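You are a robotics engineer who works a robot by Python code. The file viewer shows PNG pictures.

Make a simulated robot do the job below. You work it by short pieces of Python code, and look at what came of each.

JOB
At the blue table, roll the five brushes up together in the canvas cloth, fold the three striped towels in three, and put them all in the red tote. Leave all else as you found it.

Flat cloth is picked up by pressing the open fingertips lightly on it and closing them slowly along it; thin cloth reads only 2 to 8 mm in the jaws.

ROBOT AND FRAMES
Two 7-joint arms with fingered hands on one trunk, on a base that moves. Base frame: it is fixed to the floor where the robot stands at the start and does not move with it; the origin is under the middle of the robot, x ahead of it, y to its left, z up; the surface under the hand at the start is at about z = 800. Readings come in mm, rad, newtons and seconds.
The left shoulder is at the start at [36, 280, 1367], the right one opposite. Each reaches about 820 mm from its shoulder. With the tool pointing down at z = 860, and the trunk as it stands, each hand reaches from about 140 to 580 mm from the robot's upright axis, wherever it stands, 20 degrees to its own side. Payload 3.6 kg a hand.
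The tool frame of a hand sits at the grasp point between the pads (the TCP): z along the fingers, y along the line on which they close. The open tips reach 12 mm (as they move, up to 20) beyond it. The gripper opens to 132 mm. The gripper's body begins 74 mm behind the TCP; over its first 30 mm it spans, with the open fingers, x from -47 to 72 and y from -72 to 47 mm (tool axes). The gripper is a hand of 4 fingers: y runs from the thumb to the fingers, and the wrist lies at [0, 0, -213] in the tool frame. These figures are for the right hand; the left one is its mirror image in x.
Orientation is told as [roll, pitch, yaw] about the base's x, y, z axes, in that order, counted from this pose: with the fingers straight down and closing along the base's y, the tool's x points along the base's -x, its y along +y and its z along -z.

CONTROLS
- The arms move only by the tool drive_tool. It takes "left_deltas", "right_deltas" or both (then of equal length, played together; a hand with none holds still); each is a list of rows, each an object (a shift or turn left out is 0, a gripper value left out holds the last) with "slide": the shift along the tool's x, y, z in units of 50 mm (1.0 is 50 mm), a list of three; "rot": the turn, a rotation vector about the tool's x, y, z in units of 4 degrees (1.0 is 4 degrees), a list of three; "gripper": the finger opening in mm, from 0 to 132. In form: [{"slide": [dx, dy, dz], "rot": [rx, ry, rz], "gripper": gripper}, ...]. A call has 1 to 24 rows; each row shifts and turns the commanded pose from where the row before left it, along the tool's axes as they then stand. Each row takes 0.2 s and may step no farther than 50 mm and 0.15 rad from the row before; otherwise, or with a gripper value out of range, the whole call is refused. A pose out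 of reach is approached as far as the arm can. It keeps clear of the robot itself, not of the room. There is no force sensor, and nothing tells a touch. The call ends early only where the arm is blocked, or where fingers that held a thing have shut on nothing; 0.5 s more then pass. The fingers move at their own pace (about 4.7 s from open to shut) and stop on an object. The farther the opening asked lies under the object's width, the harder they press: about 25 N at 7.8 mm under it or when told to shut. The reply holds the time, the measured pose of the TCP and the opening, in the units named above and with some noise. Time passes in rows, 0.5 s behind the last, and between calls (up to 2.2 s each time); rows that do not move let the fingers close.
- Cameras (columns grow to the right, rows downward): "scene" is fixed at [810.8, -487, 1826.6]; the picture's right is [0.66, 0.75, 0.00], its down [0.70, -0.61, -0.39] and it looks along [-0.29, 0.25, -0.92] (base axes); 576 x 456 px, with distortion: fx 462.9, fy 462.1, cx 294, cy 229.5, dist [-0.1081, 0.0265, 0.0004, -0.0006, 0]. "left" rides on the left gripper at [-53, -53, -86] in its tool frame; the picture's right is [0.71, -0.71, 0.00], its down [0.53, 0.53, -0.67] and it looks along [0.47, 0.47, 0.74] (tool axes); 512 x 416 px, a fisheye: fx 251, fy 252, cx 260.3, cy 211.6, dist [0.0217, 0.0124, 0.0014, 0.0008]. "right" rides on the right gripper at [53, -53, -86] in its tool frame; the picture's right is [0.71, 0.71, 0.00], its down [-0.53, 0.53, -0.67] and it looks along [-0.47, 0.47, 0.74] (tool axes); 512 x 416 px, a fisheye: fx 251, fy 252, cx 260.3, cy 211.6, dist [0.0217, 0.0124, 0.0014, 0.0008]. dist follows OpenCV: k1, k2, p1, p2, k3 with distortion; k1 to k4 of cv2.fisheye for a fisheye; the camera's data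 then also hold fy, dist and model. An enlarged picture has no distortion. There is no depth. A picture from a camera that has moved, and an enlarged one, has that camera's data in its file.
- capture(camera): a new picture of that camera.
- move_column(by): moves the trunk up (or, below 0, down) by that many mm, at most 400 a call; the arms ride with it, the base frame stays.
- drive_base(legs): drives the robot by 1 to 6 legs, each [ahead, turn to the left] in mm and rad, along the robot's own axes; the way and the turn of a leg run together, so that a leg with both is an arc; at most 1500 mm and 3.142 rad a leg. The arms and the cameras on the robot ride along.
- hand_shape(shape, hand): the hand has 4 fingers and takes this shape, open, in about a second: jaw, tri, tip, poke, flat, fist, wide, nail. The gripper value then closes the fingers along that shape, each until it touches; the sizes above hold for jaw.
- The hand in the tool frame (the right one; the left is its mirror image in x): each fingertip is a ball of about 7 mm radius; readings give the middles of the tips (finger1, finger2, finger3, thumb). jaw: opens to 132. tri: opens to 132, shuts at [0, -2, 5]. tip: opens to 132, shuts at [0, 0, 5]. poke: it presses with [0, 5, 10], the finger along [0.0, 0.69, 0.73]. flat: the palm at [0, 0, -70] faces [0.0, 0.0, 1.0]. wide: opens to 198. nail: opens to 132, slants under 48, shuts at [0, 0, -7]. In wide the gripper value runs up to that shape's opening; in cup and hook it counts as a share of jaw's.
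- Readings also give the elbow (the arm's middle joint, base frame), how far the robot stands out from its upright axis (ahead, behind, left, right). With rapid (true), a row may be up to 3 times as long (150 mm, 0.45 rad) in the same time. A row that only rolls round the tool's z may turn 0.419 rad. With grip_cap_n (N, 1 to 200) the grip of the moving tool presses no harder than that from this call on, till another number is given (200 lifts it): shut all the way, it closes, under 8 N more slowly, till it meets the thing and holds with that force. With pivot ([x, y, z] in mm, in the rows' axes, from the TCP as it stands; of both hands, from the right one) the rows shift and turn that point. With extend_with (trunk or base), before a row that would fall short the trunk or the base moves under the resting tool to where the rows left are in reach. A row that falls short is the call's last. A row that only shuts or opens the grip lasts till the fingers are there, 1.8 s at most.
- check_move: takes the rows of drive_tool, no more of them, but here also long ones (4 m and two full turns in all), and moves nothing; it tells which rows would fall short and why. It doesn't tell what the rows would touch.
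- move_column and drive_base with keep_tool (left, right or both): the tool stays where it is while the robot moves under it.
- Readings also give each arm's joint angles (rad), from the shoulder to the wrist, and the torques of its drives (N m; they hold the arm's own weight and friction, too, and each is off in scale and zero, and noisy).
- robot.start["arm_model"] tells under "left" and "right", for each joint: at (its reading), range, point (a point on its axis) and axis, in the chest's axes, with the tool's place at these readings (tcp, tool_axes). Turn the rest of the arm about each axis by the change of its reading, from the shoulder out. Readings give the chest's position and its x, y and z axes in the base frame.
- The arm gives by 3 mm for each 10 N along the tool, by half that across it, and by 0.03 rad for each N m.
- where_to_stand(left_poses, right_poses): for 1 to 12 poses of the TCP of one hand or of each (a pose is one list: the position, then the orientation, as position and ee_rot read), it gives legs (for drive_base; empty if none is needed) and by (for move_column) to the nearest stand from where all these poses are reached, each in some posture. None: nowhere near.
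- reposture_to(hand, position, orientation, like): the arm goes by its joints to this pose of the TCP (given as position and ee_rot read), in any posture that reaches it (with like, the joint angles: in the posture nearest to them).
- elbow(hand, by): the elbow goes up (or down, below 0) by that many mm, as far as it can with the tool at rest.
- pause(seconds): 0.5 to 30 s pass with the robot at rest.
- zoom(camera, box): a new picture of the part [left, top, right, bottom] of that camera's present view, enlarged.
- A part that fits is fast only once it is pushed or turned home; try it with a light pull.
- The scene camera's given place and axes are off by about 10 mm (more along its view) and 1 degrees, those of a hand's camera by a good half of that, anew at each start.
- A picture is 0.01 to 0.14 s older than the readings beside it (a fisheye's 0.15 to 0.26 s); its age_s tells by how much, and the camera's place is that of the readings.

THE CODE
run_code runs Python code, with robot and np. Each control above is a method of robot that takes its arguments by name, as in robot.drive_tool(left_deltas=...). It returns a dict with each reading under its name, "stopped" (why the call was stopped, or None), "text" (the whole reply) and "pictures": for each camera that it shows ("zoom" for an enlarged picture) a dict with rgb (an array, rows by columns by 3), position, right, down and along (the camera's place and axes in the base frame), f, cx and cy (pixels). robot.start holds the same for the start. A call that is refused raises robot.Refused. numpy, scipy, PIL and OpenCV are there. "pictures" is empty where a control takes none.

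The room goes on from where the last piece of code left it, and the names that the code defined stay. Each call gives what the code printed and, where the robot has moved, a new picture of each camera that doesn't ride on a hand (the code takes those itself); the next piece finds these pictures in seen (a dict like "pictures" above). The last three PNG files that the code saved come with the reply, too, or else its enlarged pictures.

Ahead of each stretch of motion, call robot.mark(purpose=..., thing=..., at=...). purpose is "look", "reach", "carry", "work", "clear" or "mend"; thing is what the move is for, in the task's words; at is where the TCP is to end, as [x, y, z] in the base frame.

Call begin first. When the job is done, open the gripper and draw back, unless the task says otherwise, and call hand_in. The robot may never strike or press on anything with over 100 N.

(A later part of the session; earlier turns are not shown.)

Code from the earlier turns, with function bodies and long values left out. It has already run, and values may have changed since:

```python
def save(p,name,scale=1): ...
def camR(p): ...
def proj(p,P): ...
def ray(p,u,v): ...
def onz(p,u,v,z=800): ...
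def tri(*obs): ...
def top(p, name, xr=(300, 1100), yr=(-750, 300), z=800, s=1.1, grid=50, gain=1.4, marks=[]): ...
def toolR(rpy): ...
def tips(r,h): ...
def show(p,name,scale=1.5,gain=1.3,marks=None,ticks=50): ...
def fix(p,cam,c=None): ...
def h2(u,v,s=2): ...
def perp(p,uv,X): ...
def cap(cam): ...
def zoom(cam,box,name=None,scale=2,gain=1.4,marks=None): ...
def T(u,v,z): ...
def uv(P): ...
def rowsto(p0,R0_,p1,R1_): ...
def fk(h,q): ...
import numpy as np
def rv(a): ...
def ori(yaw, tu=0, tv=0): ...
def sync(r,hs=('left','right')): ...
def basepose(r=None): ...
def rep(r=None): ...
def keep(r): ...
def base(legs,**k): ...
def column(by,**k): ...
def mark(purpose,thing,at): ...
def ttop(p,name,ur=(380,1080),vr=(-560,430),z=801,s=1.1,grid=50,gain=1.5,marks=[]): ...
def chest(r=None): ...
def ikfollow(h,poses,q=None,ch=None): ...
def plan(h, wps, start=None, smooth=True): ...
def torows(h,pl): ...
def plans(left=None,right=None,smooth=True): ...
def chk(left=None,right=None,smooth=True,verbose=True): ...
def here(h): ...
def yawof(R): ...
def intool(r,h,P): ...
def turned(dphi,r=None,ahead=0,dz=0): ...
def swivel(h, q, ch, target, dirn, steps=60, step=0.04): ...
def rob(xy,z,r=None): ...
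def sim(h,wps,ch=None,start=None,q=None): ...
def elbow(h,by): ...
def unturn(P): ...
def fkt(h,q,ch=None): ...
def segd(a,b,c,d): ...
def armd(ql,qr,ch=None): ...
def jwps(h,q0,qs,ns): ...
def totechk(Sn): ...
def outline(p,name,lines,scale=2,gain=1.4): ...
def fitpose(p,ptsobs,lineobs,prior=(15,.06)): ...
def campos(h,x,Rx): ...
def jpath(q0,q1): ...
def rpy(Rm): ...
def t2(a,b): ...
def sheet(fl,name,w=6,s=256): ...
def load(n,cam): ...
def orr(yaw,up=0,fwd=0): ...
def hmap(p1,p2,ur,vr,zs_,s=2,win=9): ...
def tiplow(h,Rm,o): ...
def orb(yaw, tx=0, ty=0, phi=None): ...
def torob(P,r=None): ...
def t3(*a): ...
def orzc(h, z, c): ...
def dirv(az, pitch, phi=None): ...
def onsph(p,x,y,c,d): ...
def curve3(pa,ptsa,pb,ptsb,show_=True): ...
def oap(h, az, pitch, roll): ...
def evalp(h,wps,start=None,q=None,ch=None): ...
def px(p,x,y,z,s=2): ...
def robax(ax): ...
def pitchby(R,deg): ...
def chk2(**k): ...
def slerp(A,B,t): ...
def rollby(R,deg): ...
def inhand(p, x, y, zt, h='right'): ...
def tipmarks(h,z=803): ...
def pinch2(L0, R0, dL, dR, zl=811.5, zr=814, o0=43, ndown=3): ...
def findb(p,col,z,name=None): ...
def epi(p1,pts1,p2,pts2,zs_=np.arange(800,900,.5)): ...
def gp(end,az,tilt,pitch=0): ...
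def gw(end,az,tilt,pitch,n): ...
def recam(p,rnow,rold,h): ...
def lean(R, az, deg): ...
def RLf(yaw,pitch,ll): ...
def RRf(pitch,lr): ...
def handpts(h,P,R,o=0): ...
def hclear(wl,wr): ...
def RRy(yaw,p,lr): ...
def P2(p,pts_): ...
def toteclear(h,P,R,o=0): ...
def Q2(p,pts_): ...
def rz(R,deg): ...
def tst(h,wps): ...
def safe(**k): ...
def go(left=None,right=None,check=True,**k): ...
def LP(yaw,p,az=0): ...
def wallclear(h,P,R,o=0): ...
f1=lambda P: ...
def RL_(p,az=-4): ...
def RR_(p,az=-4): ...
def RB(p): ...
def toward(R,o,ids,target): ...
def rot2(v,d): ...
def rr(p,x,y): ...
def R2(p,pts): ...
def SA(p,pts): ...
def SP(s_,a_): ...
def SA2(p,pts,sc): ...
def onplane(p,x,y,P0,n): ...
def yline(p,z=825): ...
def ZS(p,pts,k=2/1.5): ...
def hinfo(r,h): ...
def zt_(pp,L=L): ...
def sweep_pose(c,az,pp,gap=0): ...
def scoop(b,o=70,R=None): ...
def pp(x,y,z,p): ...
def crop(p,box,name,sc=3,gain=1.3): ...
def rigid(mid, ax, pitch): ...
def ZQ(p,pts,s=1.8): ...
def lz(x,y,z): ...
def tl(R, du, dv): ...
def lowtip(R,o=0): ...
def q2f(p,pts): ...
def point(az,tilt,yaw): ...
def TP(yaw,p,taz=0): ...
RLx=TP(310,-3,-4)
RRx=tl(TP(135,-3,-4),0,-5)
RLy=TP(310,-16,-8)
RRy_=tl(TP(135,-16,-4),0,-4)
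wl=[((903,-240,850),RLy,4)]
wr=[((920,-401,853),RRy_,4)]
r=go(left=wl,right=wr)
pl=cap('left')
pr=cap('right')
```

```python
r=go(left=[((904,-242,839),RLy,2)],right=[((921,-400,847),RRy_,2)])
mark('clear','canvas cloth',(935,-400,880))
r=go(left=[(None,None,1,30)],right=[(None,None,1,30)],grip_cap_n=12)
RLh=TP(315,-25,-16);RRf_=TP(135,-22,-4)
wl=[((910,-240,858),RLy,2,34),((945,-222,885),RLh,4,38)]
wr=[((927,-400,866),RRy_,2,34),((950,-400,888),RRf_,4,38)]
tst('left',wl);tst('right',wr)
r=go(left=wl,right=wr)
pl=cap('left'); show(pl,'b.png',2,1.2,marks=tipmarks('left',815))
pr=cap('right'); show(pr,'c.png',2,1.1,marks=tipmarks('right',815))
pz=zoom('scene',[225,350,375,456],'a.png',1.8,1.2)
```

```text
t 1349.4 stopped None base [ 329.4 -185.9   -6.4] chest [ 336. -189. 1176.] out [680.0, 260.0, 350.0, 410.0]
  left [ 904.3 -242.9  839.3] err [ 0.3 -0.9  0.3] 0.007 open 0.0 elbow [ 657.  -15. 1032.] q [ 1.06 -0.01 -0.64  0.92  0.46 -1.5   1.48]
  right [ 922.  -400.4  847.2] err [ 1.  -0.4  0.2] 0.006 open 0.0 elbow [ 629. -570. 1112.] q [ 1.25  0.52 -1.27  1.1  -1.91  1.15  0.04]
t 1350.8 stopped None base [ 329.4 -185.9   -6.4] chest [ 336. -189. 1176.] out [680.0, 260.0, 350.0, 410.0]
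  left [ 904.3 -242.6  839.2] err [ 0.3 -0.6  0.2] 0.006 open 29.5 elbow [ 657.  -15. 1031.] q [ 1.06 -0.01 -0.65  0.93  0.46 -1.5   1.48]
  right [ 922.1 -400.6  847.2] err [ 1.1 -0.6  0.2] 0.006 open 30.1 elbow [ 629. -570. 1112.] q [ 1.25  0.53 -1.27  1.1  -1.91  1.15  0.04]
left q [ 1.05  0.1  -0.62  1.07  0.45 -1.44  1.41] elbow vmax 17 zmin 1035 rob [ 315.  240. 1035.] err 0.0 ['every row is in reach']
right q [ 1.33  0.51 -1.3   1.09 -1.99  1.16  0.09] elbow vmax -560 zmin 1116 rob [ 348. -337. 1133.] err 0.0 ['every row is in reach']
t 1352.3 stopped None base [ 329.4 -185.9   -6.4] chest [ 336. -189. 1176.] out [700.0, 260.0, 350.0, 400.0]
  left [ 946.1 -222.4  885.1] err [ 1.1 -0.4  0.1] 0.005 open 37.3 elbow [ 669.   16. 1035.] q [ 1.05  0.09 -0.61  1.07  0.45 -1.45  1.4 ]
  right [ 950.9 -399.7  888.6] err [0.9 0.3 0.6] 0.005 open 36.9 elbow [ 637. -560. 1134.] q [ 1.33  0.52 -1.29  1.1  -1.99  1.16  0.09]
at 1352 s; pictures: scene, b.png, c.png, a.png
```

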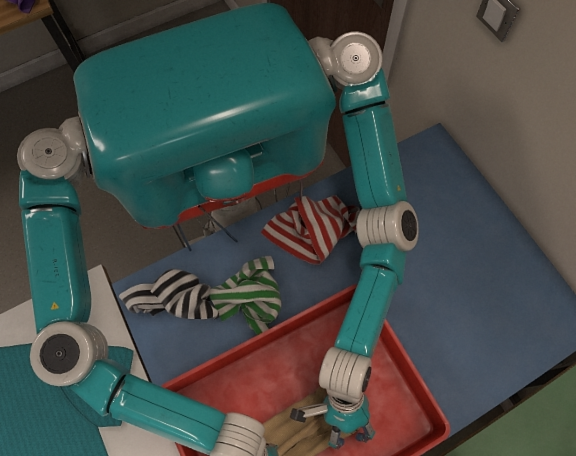

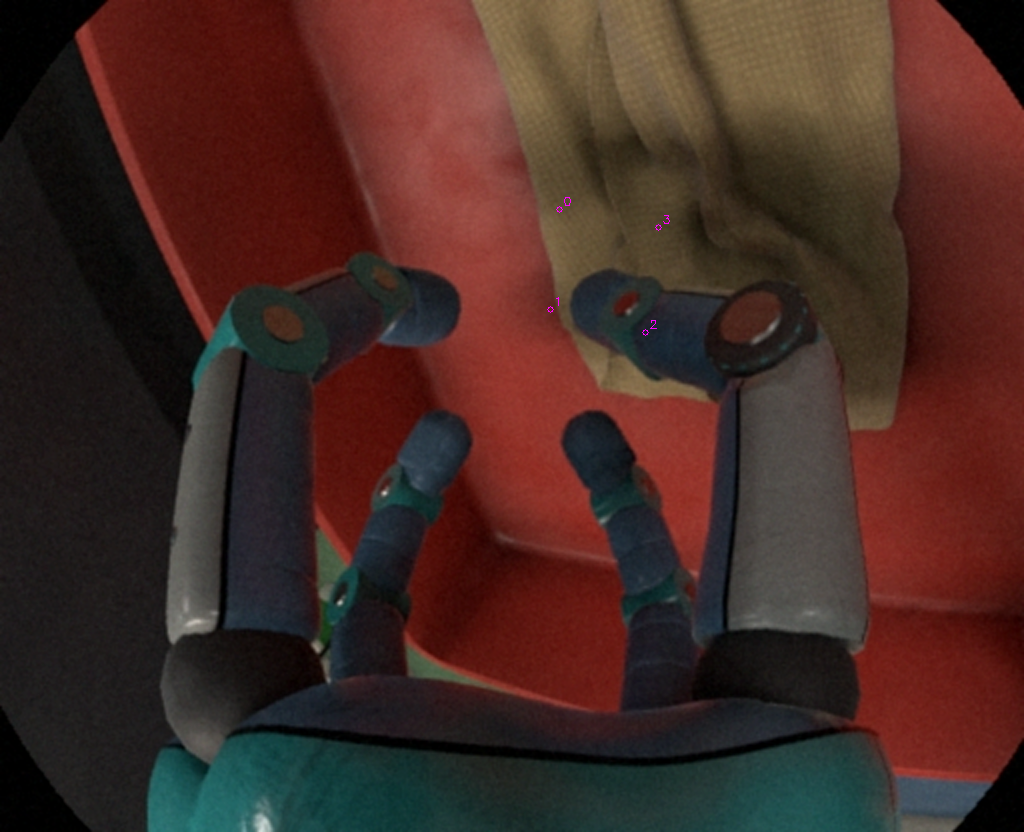

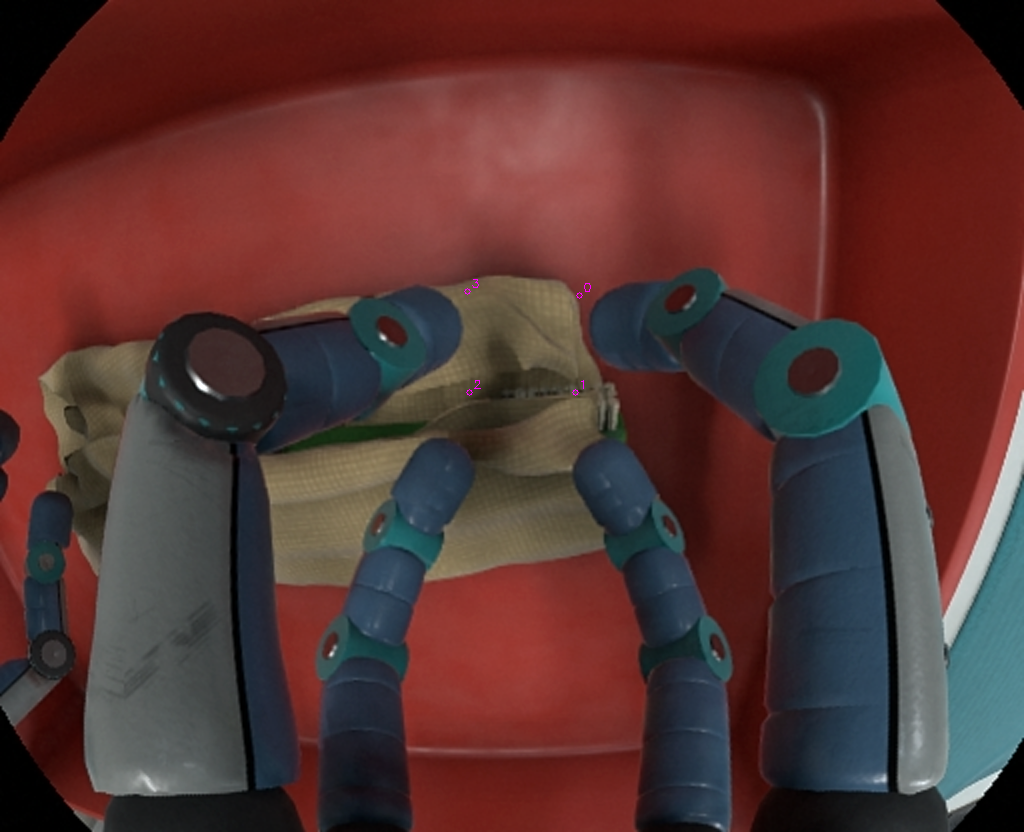

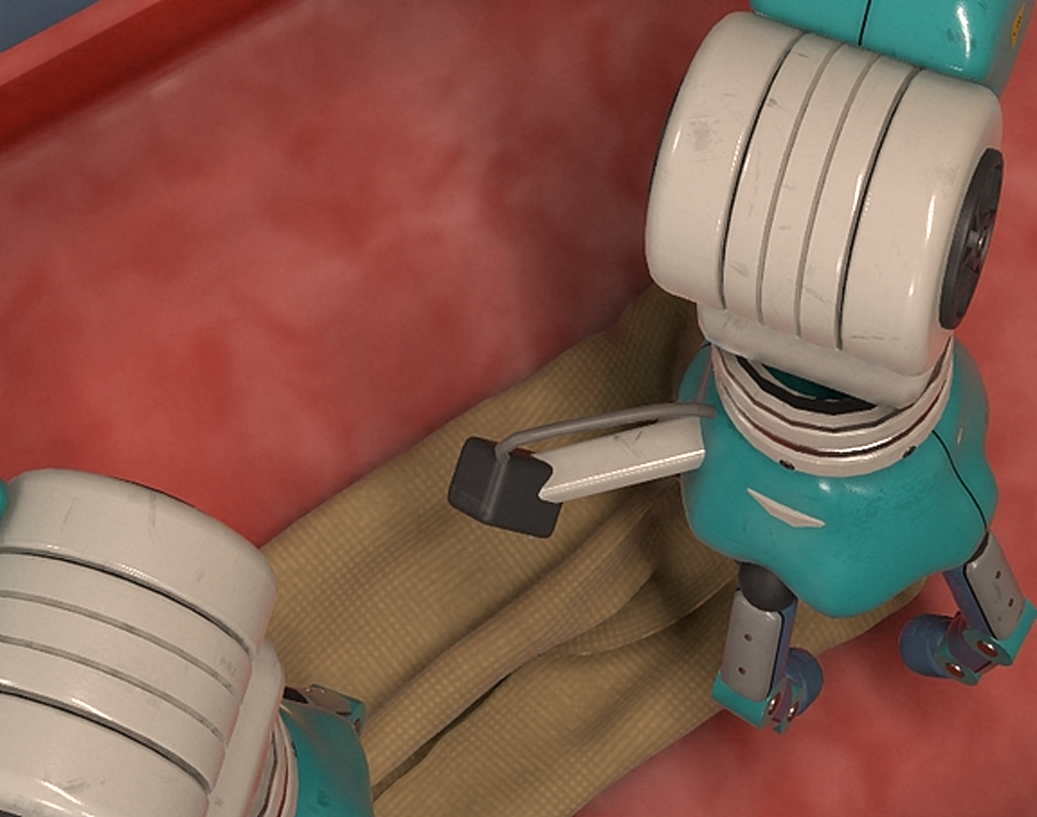

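```python
print('L',Q2(pl,[(600,120,826),(625,250,822),(590,50,826),(520,150,812),(560,310,812),(600,385,808)]))
print('R',Q2(pr,[(470,372,825),(540,365,825),(420,385,825),(300,440,825),(480,277,812),(570,282,812),(350,298,812),(590,375,815),(615,385,831),(505,392,831)]))
p1=zoom('right',[190,120,330,240],'a.png',1.8,1.3)
p2=zoom('left',[230,0,400,200],'b.png',1.8,1.5)
RLh=TP(315,-30,-18);RRf_=TP(135,-27,-2)
tst('left',[((953,-226,850),RLh,3,12),((953,-226,822),RLh,2),((972,-218,822),RLh,3)])
tst('right',[((957,-392,850),RRf_,3,12),((957,-392,826),RRf_,2),((978,-394,826),RRf_,3)])
```

```text
L [(935, -271), (937, -232), (934, -290), (968, -266), (968, -208), (960, -174)]
R [(947, -383), (948, -405), (944, -366), (927, -320), (975, -387), (972, -416), (973, -342), (941, -422), (941, -427), (941, -393)]
left q [ 1.01  0.07 -0.65  0.87  0.4  -1.15  1.34] elbow vmax 21 zmin 1009 rob [ 306.  233. 1020.] err 0.0 ['every row is in reach']
right q [ 1.26  0.37 -1.33  0.84 -2.07  0.94  0.  ] elbow vmax -523 zmin 1097 rob [ 344. -301. 1097.] err 0.0 ['every row is in reach']
at 1352 s; pictures: scene, a.png, b.png
```

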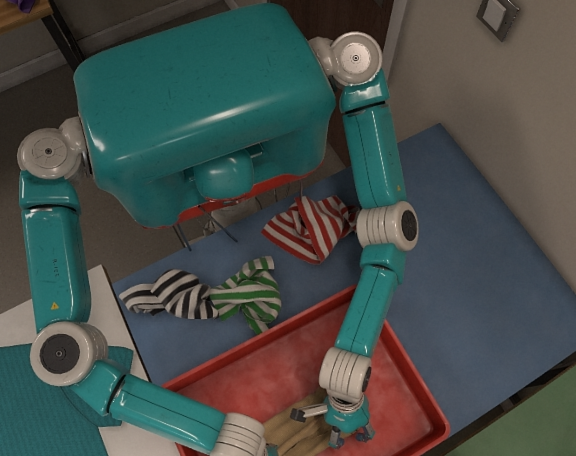

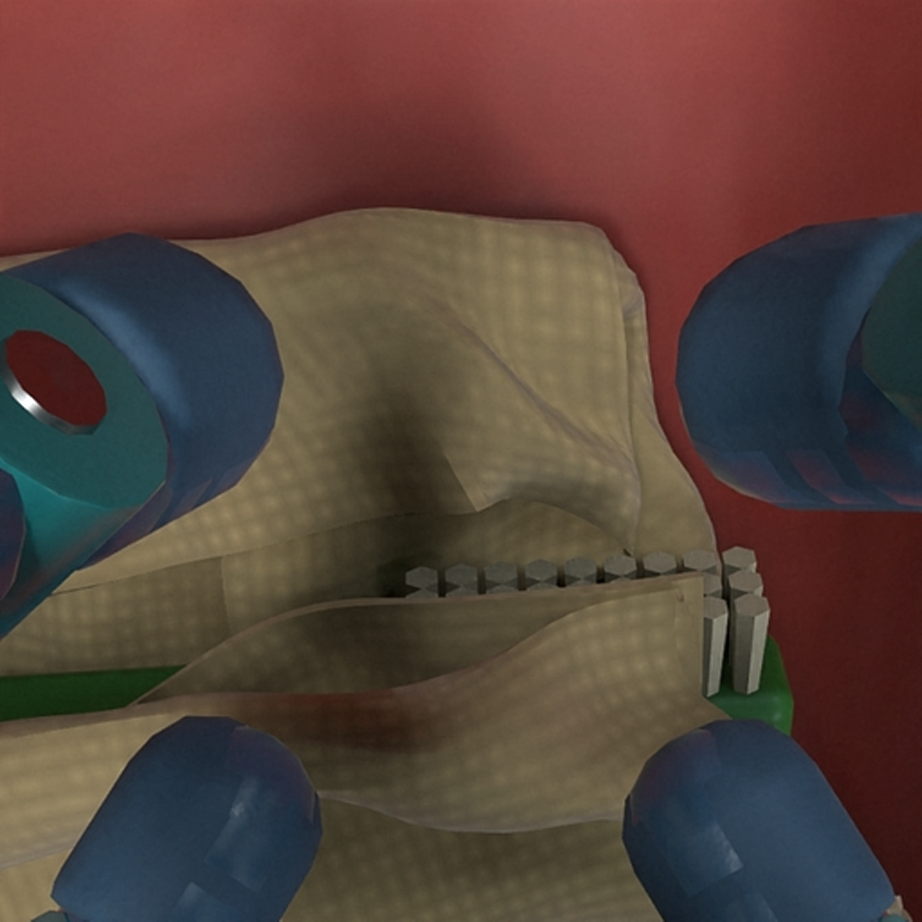

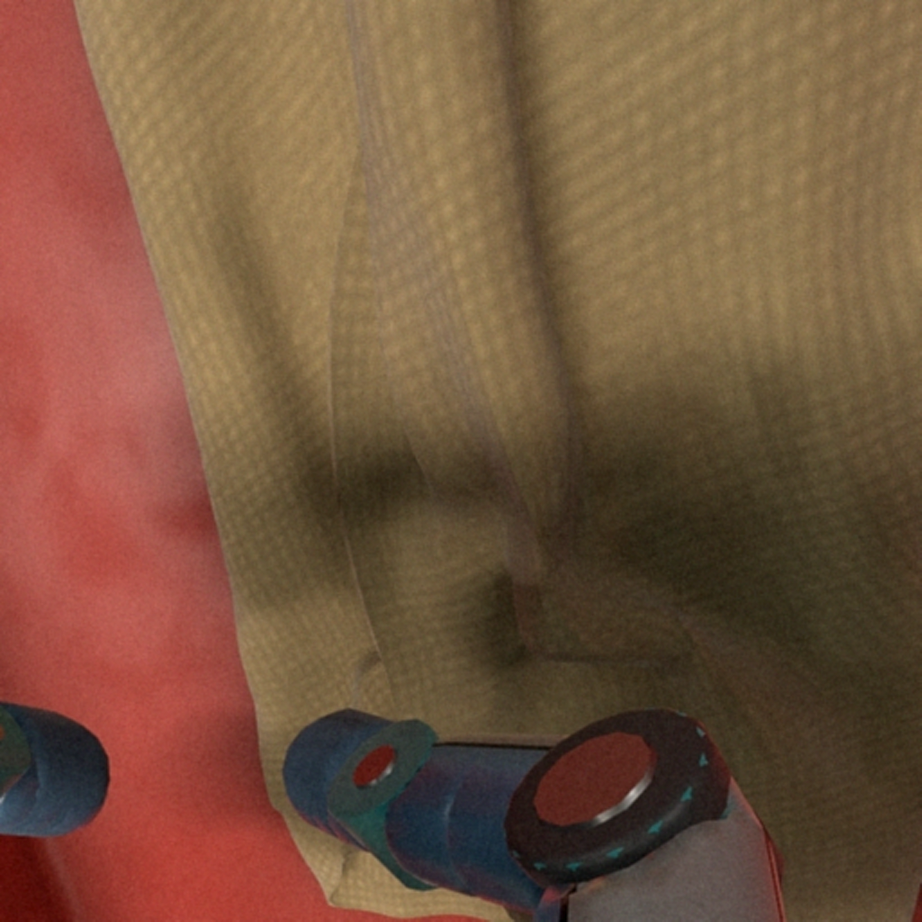

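```python
RLh=TP(300,-29,-18);RRf_=TP(135,-26,2)
print(np.round(lowtip(RLh,12),1),np.round(lowtip(RRf_,12),1))
print(hclear([((957,-218,822),RLh),((976,-212,822),RLh)],[((962,-362,826),RRf_),((981,-368,826),RRf_)]))
wl=[((957,-218,850),RLh,4,12),((957,-218,823),RLh,3,12)]
wr=[((962,-362,854),RRf_,4,12),((962,-362,827),RRf_,3,12)]
tst('left',wl+[((976,-212,822.5),RLh,3)]);tst('right',wr+[((981,-368,826.5),RRf_,3)])
```

```text
[[  0.4  11.7  -7.5]
 [ 13.7   2.4   1.1]
 [  4.2 -13.2  -1.2]
 [ -9.1  -3.9  -9.8]] [[10.8 -8.8 -0.5]
 [-5.7 -9.4 -8.5]
 [-6.4  9.  -8.5]
 [10.1  9.6 -0.5]]
[31, 42]
left q [ 1.04  0.09 -0.7   0.84  0.47 -1.14  1.08] elbow vmax 29 zmin 1017 rob [ 312.  238. 1029.] err 0.1 ['every row is in reach']
right q [ 1.28  0.3  -1.32  0.75 -2.02  0.94 -0.11] elbow vmax -500 zmin 1097 rob [ 344. -277. 1097.] err 0.0 ['every row is in reach']
at 1352 s; pictures: scene
```

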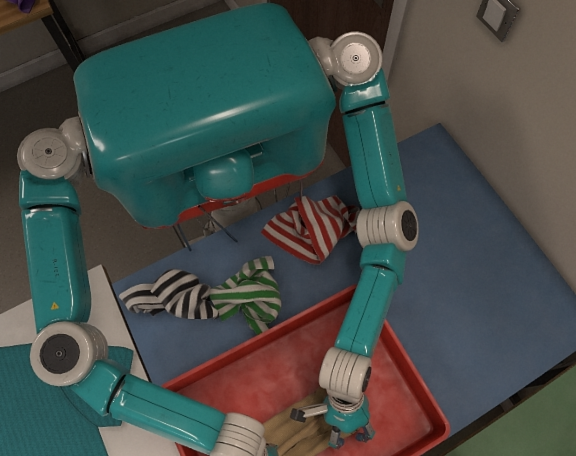

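```python
def knuck(h,P,R,o,umax):
    A_,ra=handpts(h,P,R,o);B_=np.array([uv(a) for a in A_]);m=B_[:,0]-ra*0.5<umax
    return round(float((B_[m,2]-ra[m]).min())) if m.any() else None
A_,ra=handpts('right',(0,0,0),TP(135,0,0),36);print(np.round(np.array([uv(a) for a in A_])[:6]),ra[:6])
for p_ in (-8,-12,-16,-20,-24):
    out=[]
    for P_ in ((955,-222,821),(965,-218,821)):
        R_=TP(315,p_,-25);Q,E,e=evalp('left',[(P_,R_,6,36)]);out.append((round(Q[-1][3],2),round(e,1),knuck('left',P_,R_,36,925)))
    for P_ in ((965,-360,825),(975,-395,825)):
        R_=TP(135,p_,6);Q,E,e=evalp('right',[(P_,R_,6,36)]);out.append((round(Q[-1][3],2),round(e,1),knuck('right',P_,R_,36,941)))
    print(p_,out)
print(robot.where_to_stand(left_poses=[list(T(960,-220,821))+list(rpy(TP(315,-5,-6)))],right_poses=[list(T(970,-395,825))+list(rpy(TP(135,-5,-6)))]).get('text'))
```

```text
[[ 75.  -0.  86.]
 [ 64.  -0. 120.]
 [  0.   0. 100.]
 [  0.   0. 150.]
 [  0.   0. 213.]
 [ 18. -18.  -5.]] [24 12 48 42 55  8]
-8 [(np.float64(0.69), np.float64(34.9), 816), (np.float64(0.8), np.float64(55.2), 816), (np.float64(0.06), np.float64(23.9), 820), (np.float64(0.27), np.float64(51.1), 820)]
-12 [(np.float64(0.25), np.float64(2.9), 813), (np.float64(0.14), np.float64(10.2), 813), (np.float64(0.3), np.float64(6.0), 817), (np.float64(0.13), np.float64(11.6), 817)]
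-16 [(np.float64(0.54), np.float64(0.0), 811), (np.float64(0.39), np.float64(0.0), 811), (np.float64(0.52), np.float64(0.0), 815), (np.float64(0.4), np.float64(0.0), 815)]
-20 [(np.float64(0.72), np.float64(0.0), 809), (np.float64(0.64), np.float64(0.0), 809), (np.float64(0.71), np.float64(0.0), 813), (np.float64(0.65), np.float64(0.0), 813)]
-24 [(np.float64(0.85), np.float64(0.0), 806), (np.float64(0.78), np.float64(0.0), 806), (np.float64(0.84), np.float64(0.0), 810), (np.float64(0.8), np.float64(0.0), 810)]
legs: None
by: None
at 1352 s; pictures: scene
```

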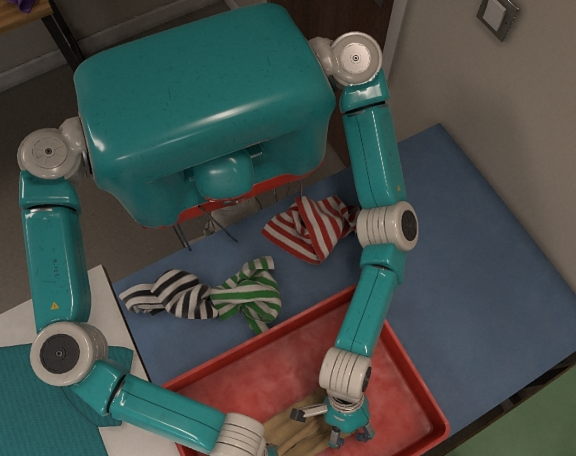

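```python
totechk(cap('scene'))
RLs=TP(308,-11,-14);RRs=TP(135,-8,0)
RLe=TP(308,-7,-10);RRe=TP(135,-5,0)
print(np.round(lowtip(RLs,22),1),np.round(lowtip(RRs,22),1))
print(hclear([((887,-218,834),RLs),((825,-218,834),RLe)],[((897,-372,836),RRs),((835,-372,836),RRe)]))
wl=[((890,-218,862),RLs,5,22),((887,-218,842),RLs,2,22)]
wr=[((900,-374,865),RRs,5,22),((897,-372,844),RRs,2,22)]
tst('left',wl+[((887,-218,834),RLs,1),((825,-218,834),RLe,6)]);tst('right',wr+[((897,-372,836),RRs,1),((835,-372,836),RRe,6)])
mark('work','canvas roll',(835,-372,836))
r=go(left=wl,right=wr)
r=go(left=[((887,-218,834.5),RLs,2,22)],right=[((897,-372,836.5),RRs,2,22)])
print(r['left_fingertips'],r['right_fingertips'])
pl=cap('left'); show(pl,'b.png',2,1.2)
pr=cap('right'); show(pr,'c.png',2,1.1)
```

```text
tote px shift [array([-0.2,  3.4]), array([1.3, 2.8]), array([ 1.5, -0.3])]
[[ -6.2  16.2  -7. ]
 [ 17.1   7.2  -2.2]
 [  8.  -16.6  -2.8]
 [-15.3  -7.6  -7.6]] [[ 13.3 -12.7  -3.2]
 [-11.9 -12.7  -6.7]
 [-11.9  12.7  -6.7]
 [ 13.3  12.7  -3.2]]
[22, 17]
left q [ 0.89  0.05 -0.66  1.28  0.52 -1.77  1.49] elbow vmax 20 zmin 989 rob [284. 239. 989.] err 0.0 ['every row is in reach']
right q [ 1.23  0.56 -1.32  1.36 -1.86  1.33  0.16] elbow vmax -537 zmin 1109 rob [ 337. -359. 1109.] err 0.0 ['every row is in reach']
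t 1354.1 stopped None base [ 329.4 -185.9   -6.4] chest [ 336. -189. 1176.] out [670.0, 260.0, 350.0, 380.0]
  left [ 887.9 -218.9  842.2] err [ 0.9 -0.9  0.2] 0.003 open 21.8 elbow [ 659.    8. 1022.] q [ 1.01  0.05 -0.63  1.04  0.54 -1.61  1.32]
  right [ 898.6 -372.5  844.5] err [ 1.6 -0.5  0.5] 0.003 open 21.4 elbow [ 639. -540. 1115.] q [ 1.3   0.44 -1.3   1.04 -1.84  1.28 -0.02]
t 1355.0 stopped None base [ 329.4 -185.9   -6.4] chest [ 336. -189. 1177.] out [670.0, 260.0, 350.0, 380.0]
  left [ 887.3 -218.5  835. ] err [ 0.3 -0.5  0.5] 0.003 open 21.8 elbow [ 657.    8. 1019.] q [ 1.    0.05 -0.63  1.03  0.53 -1.59  1.31]
  right [ 897.7 -372.5  837.5] err [ 0.7 -0.5  1. ] 0.003 open 21.6 elbow [ 638. -540. 1112.] q [ 1.29  0.43 -1.31  1.03 -1.85  1.27 -0.03]
[[-17.7, -0.1, 5.2], [0.2, 17.1, 5.6], [18.6, -0.1, 4.5], [-0.2, -17.9, 5.3]] [[16.6, 0.0, 4.4], [0.2, 17.8, 5.2], [-17.0, 0.5, 5.1], [0.4, -17.9, 5.2]]
at 1355 s; pictures: scene, b.png, c.png
```

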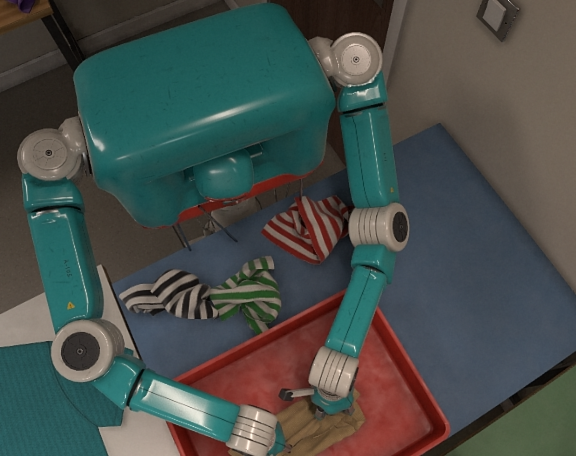

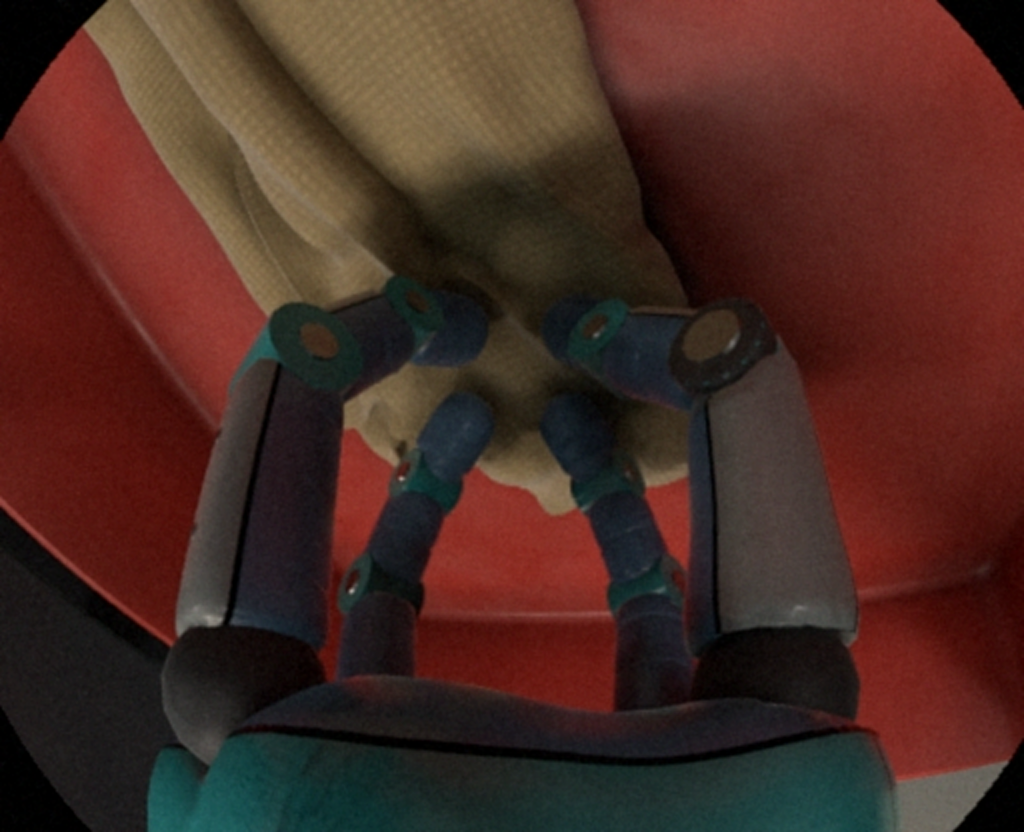

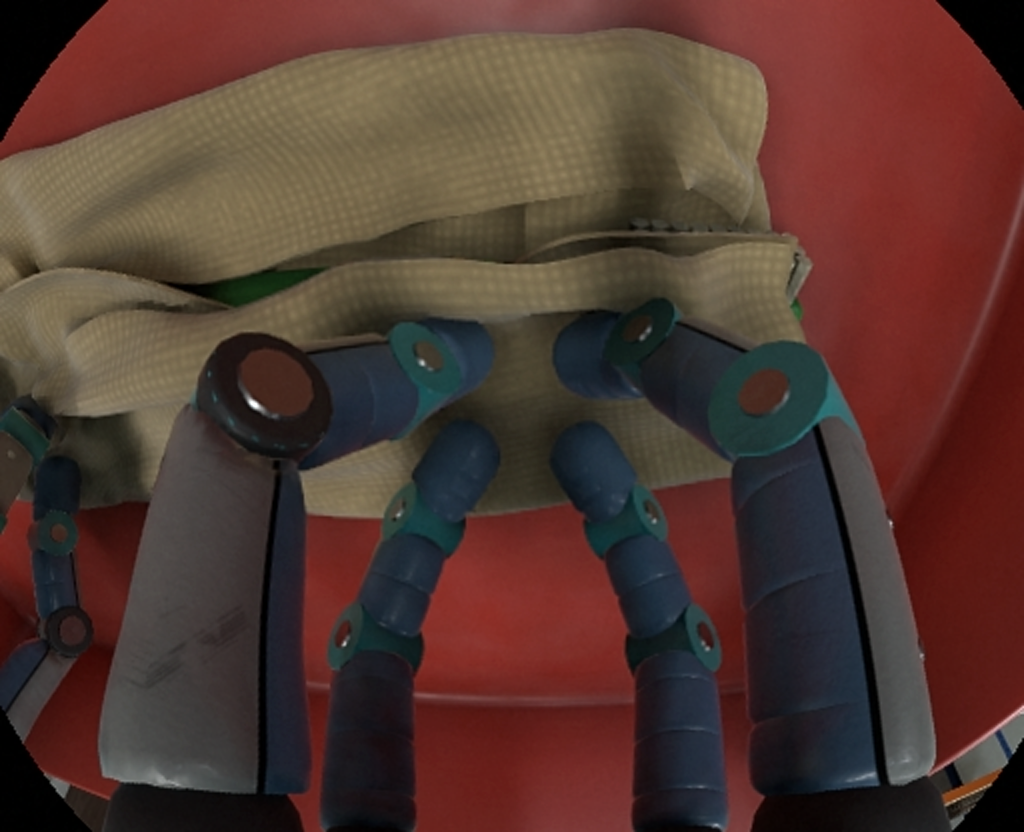

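```python
r=go(left=[((886,-218,832.3),RLs,1,22),((862,-218,832.3),TP(308,-10,-13),4,22)],right=[((896,-372,834.3),RRs,1,22),((872,-372,834.3),TP(135,-7,0),4,22)])
print(r['left_fingertips'],r['right_fingertips'])
pl=cap('left'); show(pl,'b.png',2,1.2)
pr=cap('right'); show(pr,'c.png',2,1.1)
pz=zoom('scene',[225,350,375,456],'a.png',1.8,1.2)
totechk(cap('scene'))
```

```text
t 1356.5 stopped None base [ 329.4 -185.9   -6.4] chest [ 336. -189. 1177.] out [650.0, 260.0, 350.0, 400.0]
  left [ 862.7 -217.9  832.7] err [0.7 0.1 0.4] 0.003 open 22.0 elbow [ 650.   17. 1006.] q [ 0.96  0.07 -0.67  1.15  0.54 -1.66  1.39]
  right [ 873.7 -372.2  836.5] err [ 1.7 -0.2  2.2] 0.003 open 21.8 elbow [ 633. -558. 1111.] q [ 1.26  0.49 -1.32  1.18 -1.86  1.29  0.06]
[[-17.7, -0.1, 5.2], [0.2, 17.1, 5.6], [18.6, -0.1, 4.5], [-0.2, -17.9, 5.3]] [[16.6, 0.0, 4.4], [0.2, 17.8, 5.2], [-17.0, 0.5, 5.1], [0.4, -17.9, 5.2]]
tote px shift [array([-3.7,  6.2]), array([1.3, 2.1]), array([16.3, -9.4])]
at 1357 s; pictures: scene, b.png, c.png, a.png
```

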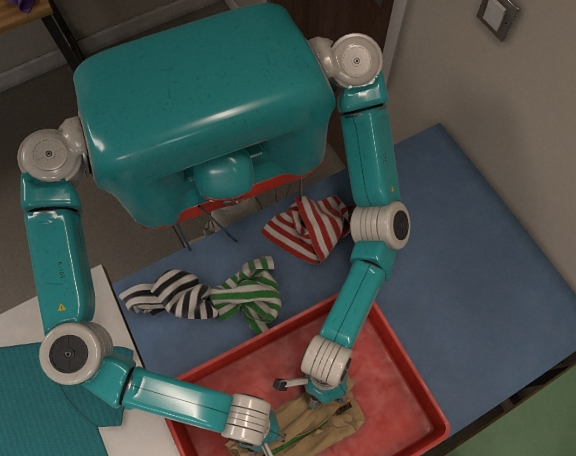

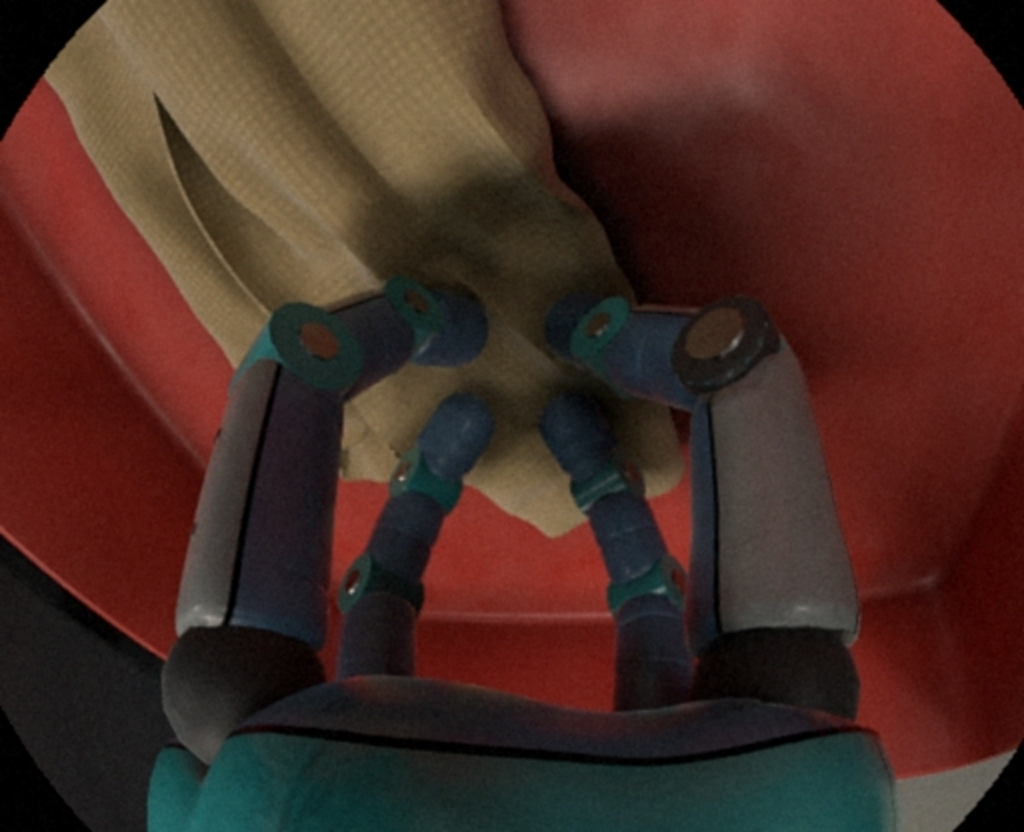

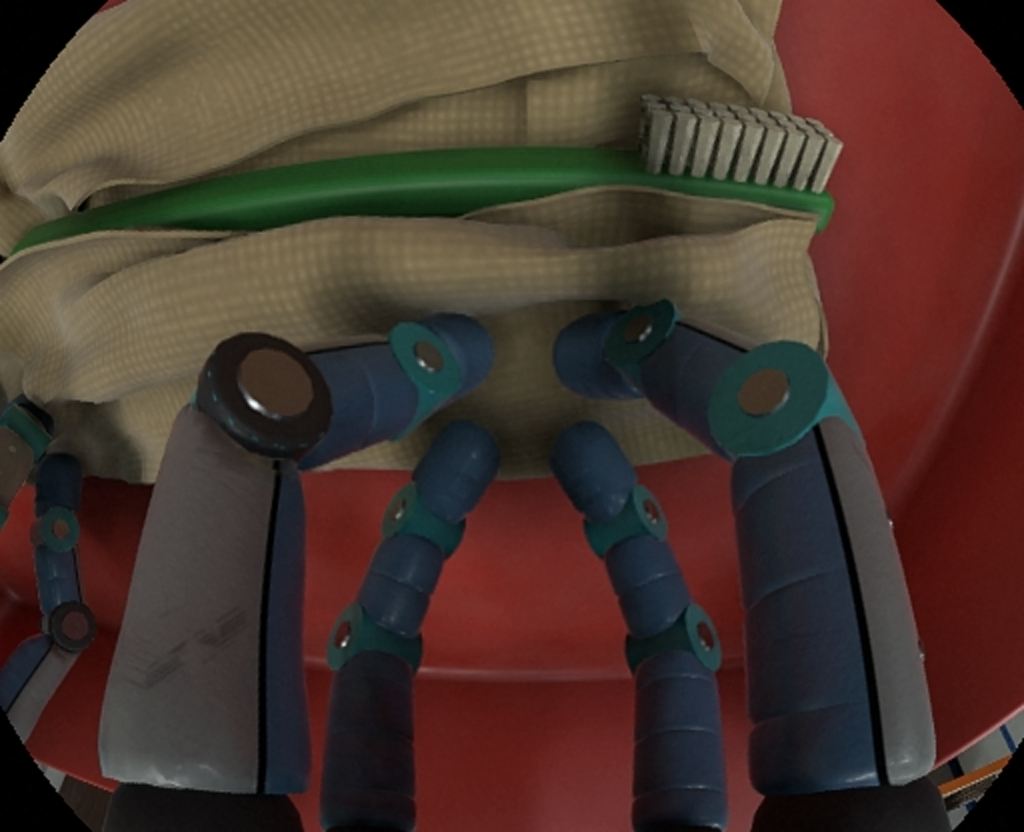

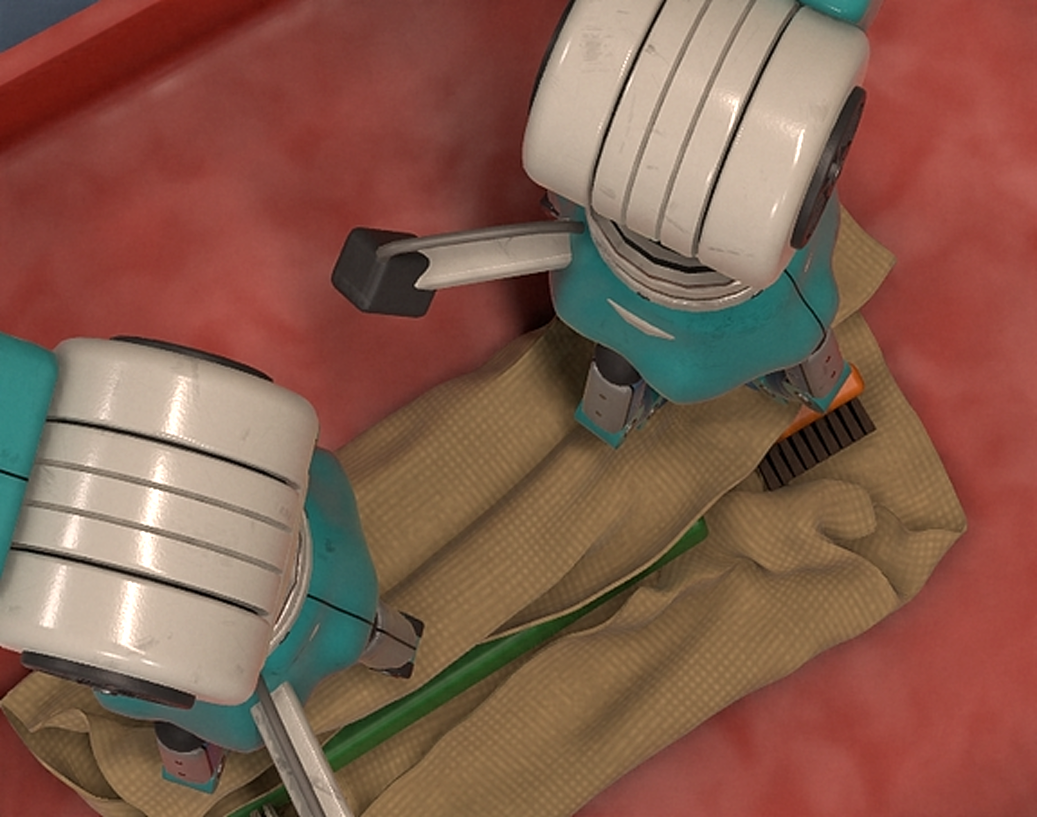

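```python
RRg=TP(135,-12,0)
wl=[((863,-217,856),None,2,26),((890,-165,885),TP(315,-14,-10),4,38)]
wr=[((874,-372,860),None,2,28),((926,-412,868),RRg,4,40)]
tst('left',wl);tst('right',wr+[((930,-412,826),RRg,3)])
mark('mend','green brush',(928,-412,826))
r=go(left=wl,right=wr)
pl=cap('left'); show(pl,'b.png',2,1.2)
pr=cap('right'); show(pr,'c.png',2,1.1,marks=tipmarks('right',820))
pz=zoom('scene',[225,350,375,456],'a.png',1.8,1.2)
```

```text
left q [ 0.94  0.19 -0.57  1.33  0.53 -1.75  1.5 ] elbow vmax 56 zmin 1010 rob [ 302.  278. 1010.] err 0.0 ['every row is in reach']
right q [ 1.26  0.43 -1.3   0.88 -1.86  1.17 -0.17] elbow vmax -540 zmin 1105 rob [ 344. -318. 1105.] err 0.0 ['every row is in reach']
t 1358.6 stopped None base [ 329.4 -185.9   -6.4] chest [ 336. -189. 1177.] out [700.0, 260.0, 350.0, 400.0]
  left [ 890.5 -165.   885.7] err [ 0.5 -0.   0.7] 0.004 open 37.3 elbow [ 659.   56. 1010.] q [ 0.94  0.19 -0.56  1.34  0.52 -1.76  1.49]
  right [ 927.  -412.7  868.6] err [ 1.  -0.7  0.6] 0.005 open 39.1 elbow [ 637. -558. 1126.] q [ 1.3   0.5  -1.25  1.01 -1.86  1.26 -0.12]
at 1359 s; pictures: scene, b.png, c.png, a.png
```

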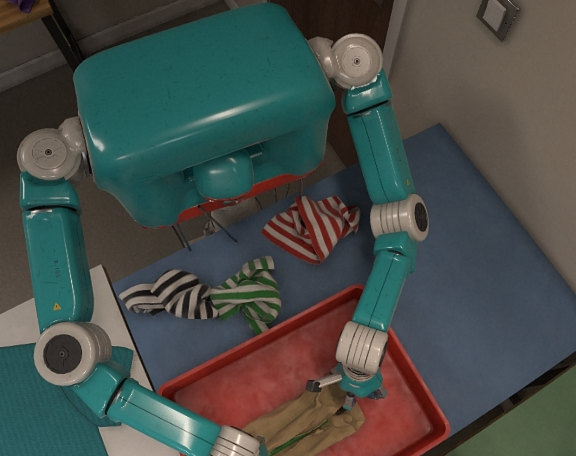

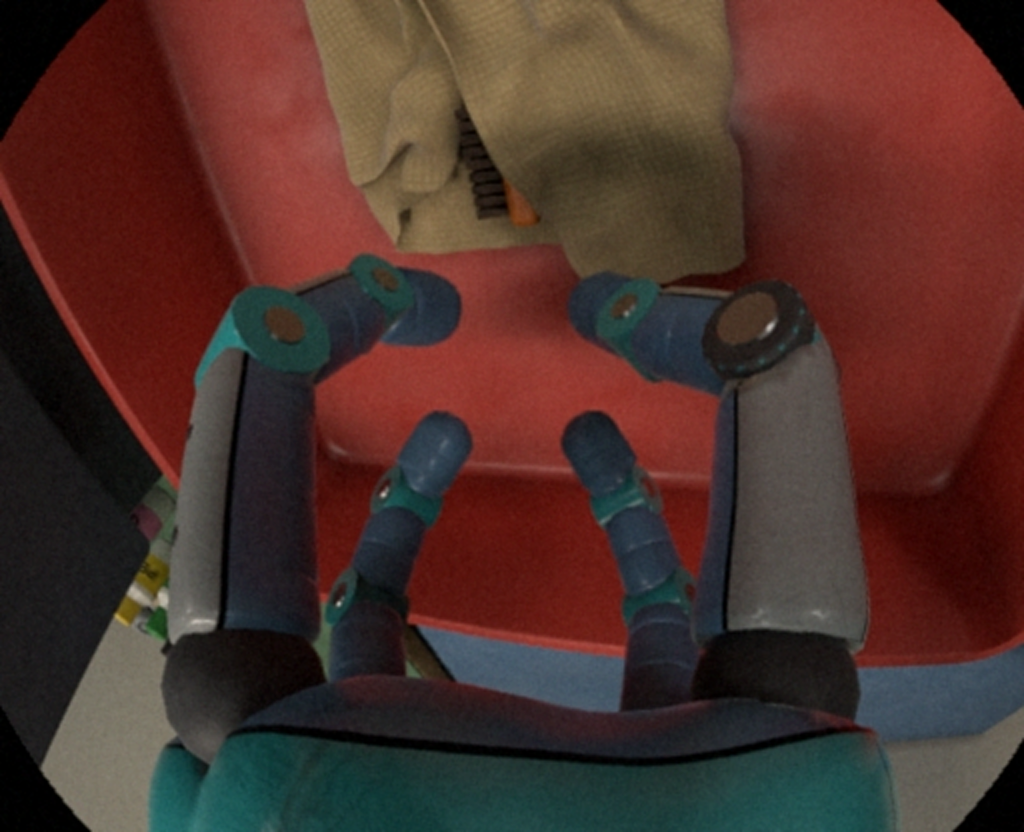

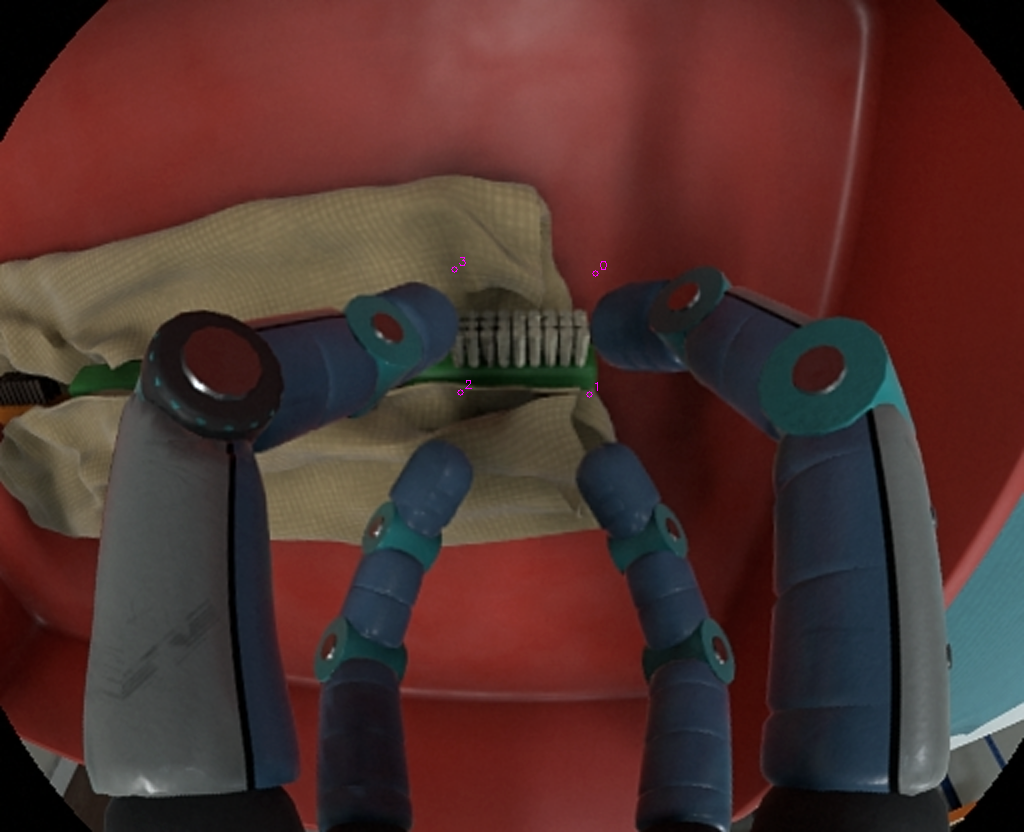

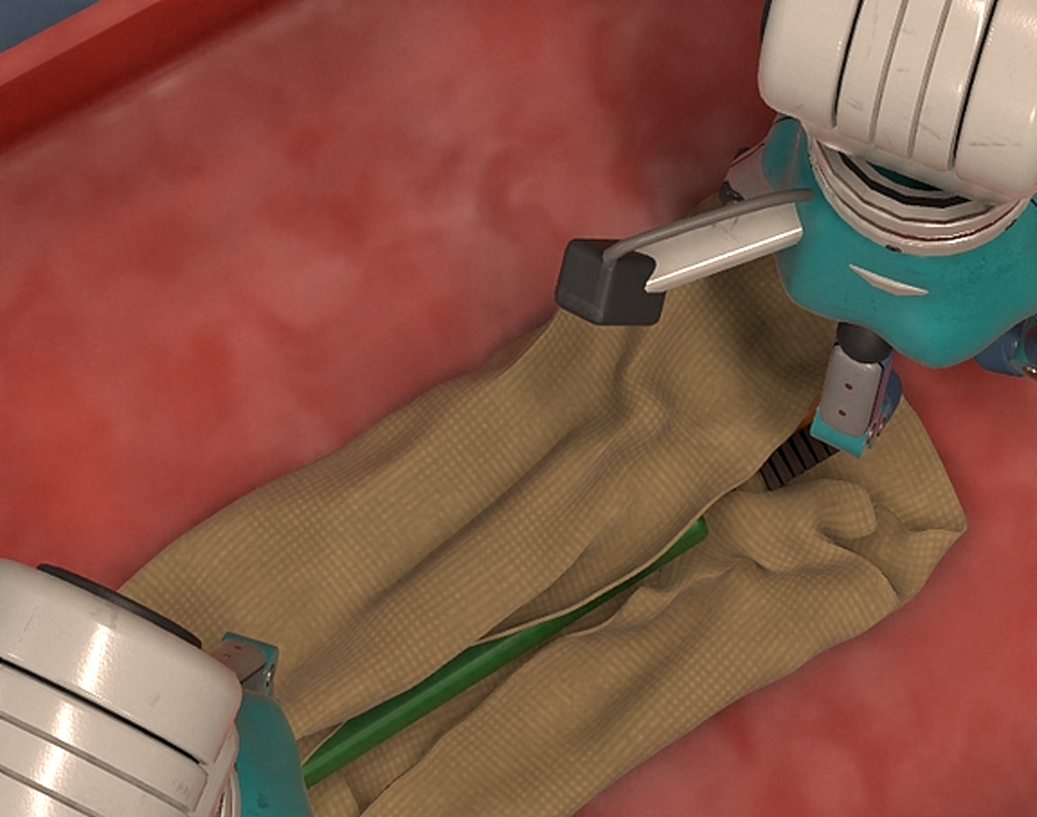

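```python
print('L',Q2(pl,[(490,217,820),(462,112,820),(525,222,820),(480,165,820)]),'R',Q2(pr,[(460,315,833),(585,315,833),(520,375,824),(520,340,834)]))
print(ZQ(pz,[(768,488,819),(835,452,819),(703,525,818),(310,770,820)]))
RLo=TP(315,-17,-12);RRg=TP(135,-16,0)
print(np.round(lowtip(RLo,12),1),np.round(lowtip(RRg,12),1))
wl=[((921,-206,850),RLo,4,12)]
wr=[((947,-412,856),RRg,4,12)]
tst('left',wl+[((921,-206,831),RLo,2)]);tst('right',wr+[((947,-412,835),RRg,2)])
r=go(left=wl,right=wr)
pl=cap('left'); show(pl,'b.png',2,1.2,marks=tipmarks('left',820))
pr2=cap('right'); show(pr2,'c.png',2,1.1,marks=tipmarks('right',830))
```

```text
L [(912, -186), (914, -220), (901, -183), (912, -203)] R [(938, -397), (938, -427), (918, -412), (932, -411)]
[(919, -224), (920, -200), (918, -246), (920, -381)]
[[ -5.3  10.5  -7.5]
 [ 11.9   6.9  -2.1]
 [  8.1 -11.1  -2.1]
 [ -9.1  -7.5  -7.5]] [[10.2 -9.2 -2.3]
 [-7.5 -9.2 -7.3]
 [-7.5  9.2 -7.3]
 [10.2  9.2 -2.3]]
left q [ 1.    0.07 -0.62  0.99  0.46 -1.47  1.43] elbow vmax 40 zmin 1016 rob [ 304.  235. 1019.] err 0.0 ['every row is in reach']
right q [ 1.27  0.42 -1.27  0.87 -1.91  1.12 -0.16] elbow vmax -538 zmin 1106 rob [ 344. -316. 1106.] err 0.0 ['every row is in reach']
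t 1360.0 stopped None base [ 329.4 -185.9   -6.4] chest [ 336. -189. 1177.] out [710.0, 260.0, 350.0, 390.0]
  left [ 921.3 -206.3  850.4] err [ 0.3 -0.3  0.4] 0.005 open 11.7 elbow [ 662.   15. 1024.] q [ 1.01  0.08 -0.6   1.04  0.47 -1.53  1.44]
  right [ 947.3 -412.7  856. ] err [ 0.3 -0.7  0. ] 0.003 open 12.6 elbow [ 637. -548. 1118.] q [ 1.29  0.46 -1.27  0.93 -1.9   1.17 -0.13]
at 1360 s; pictures: scene, b.png, c.png
```

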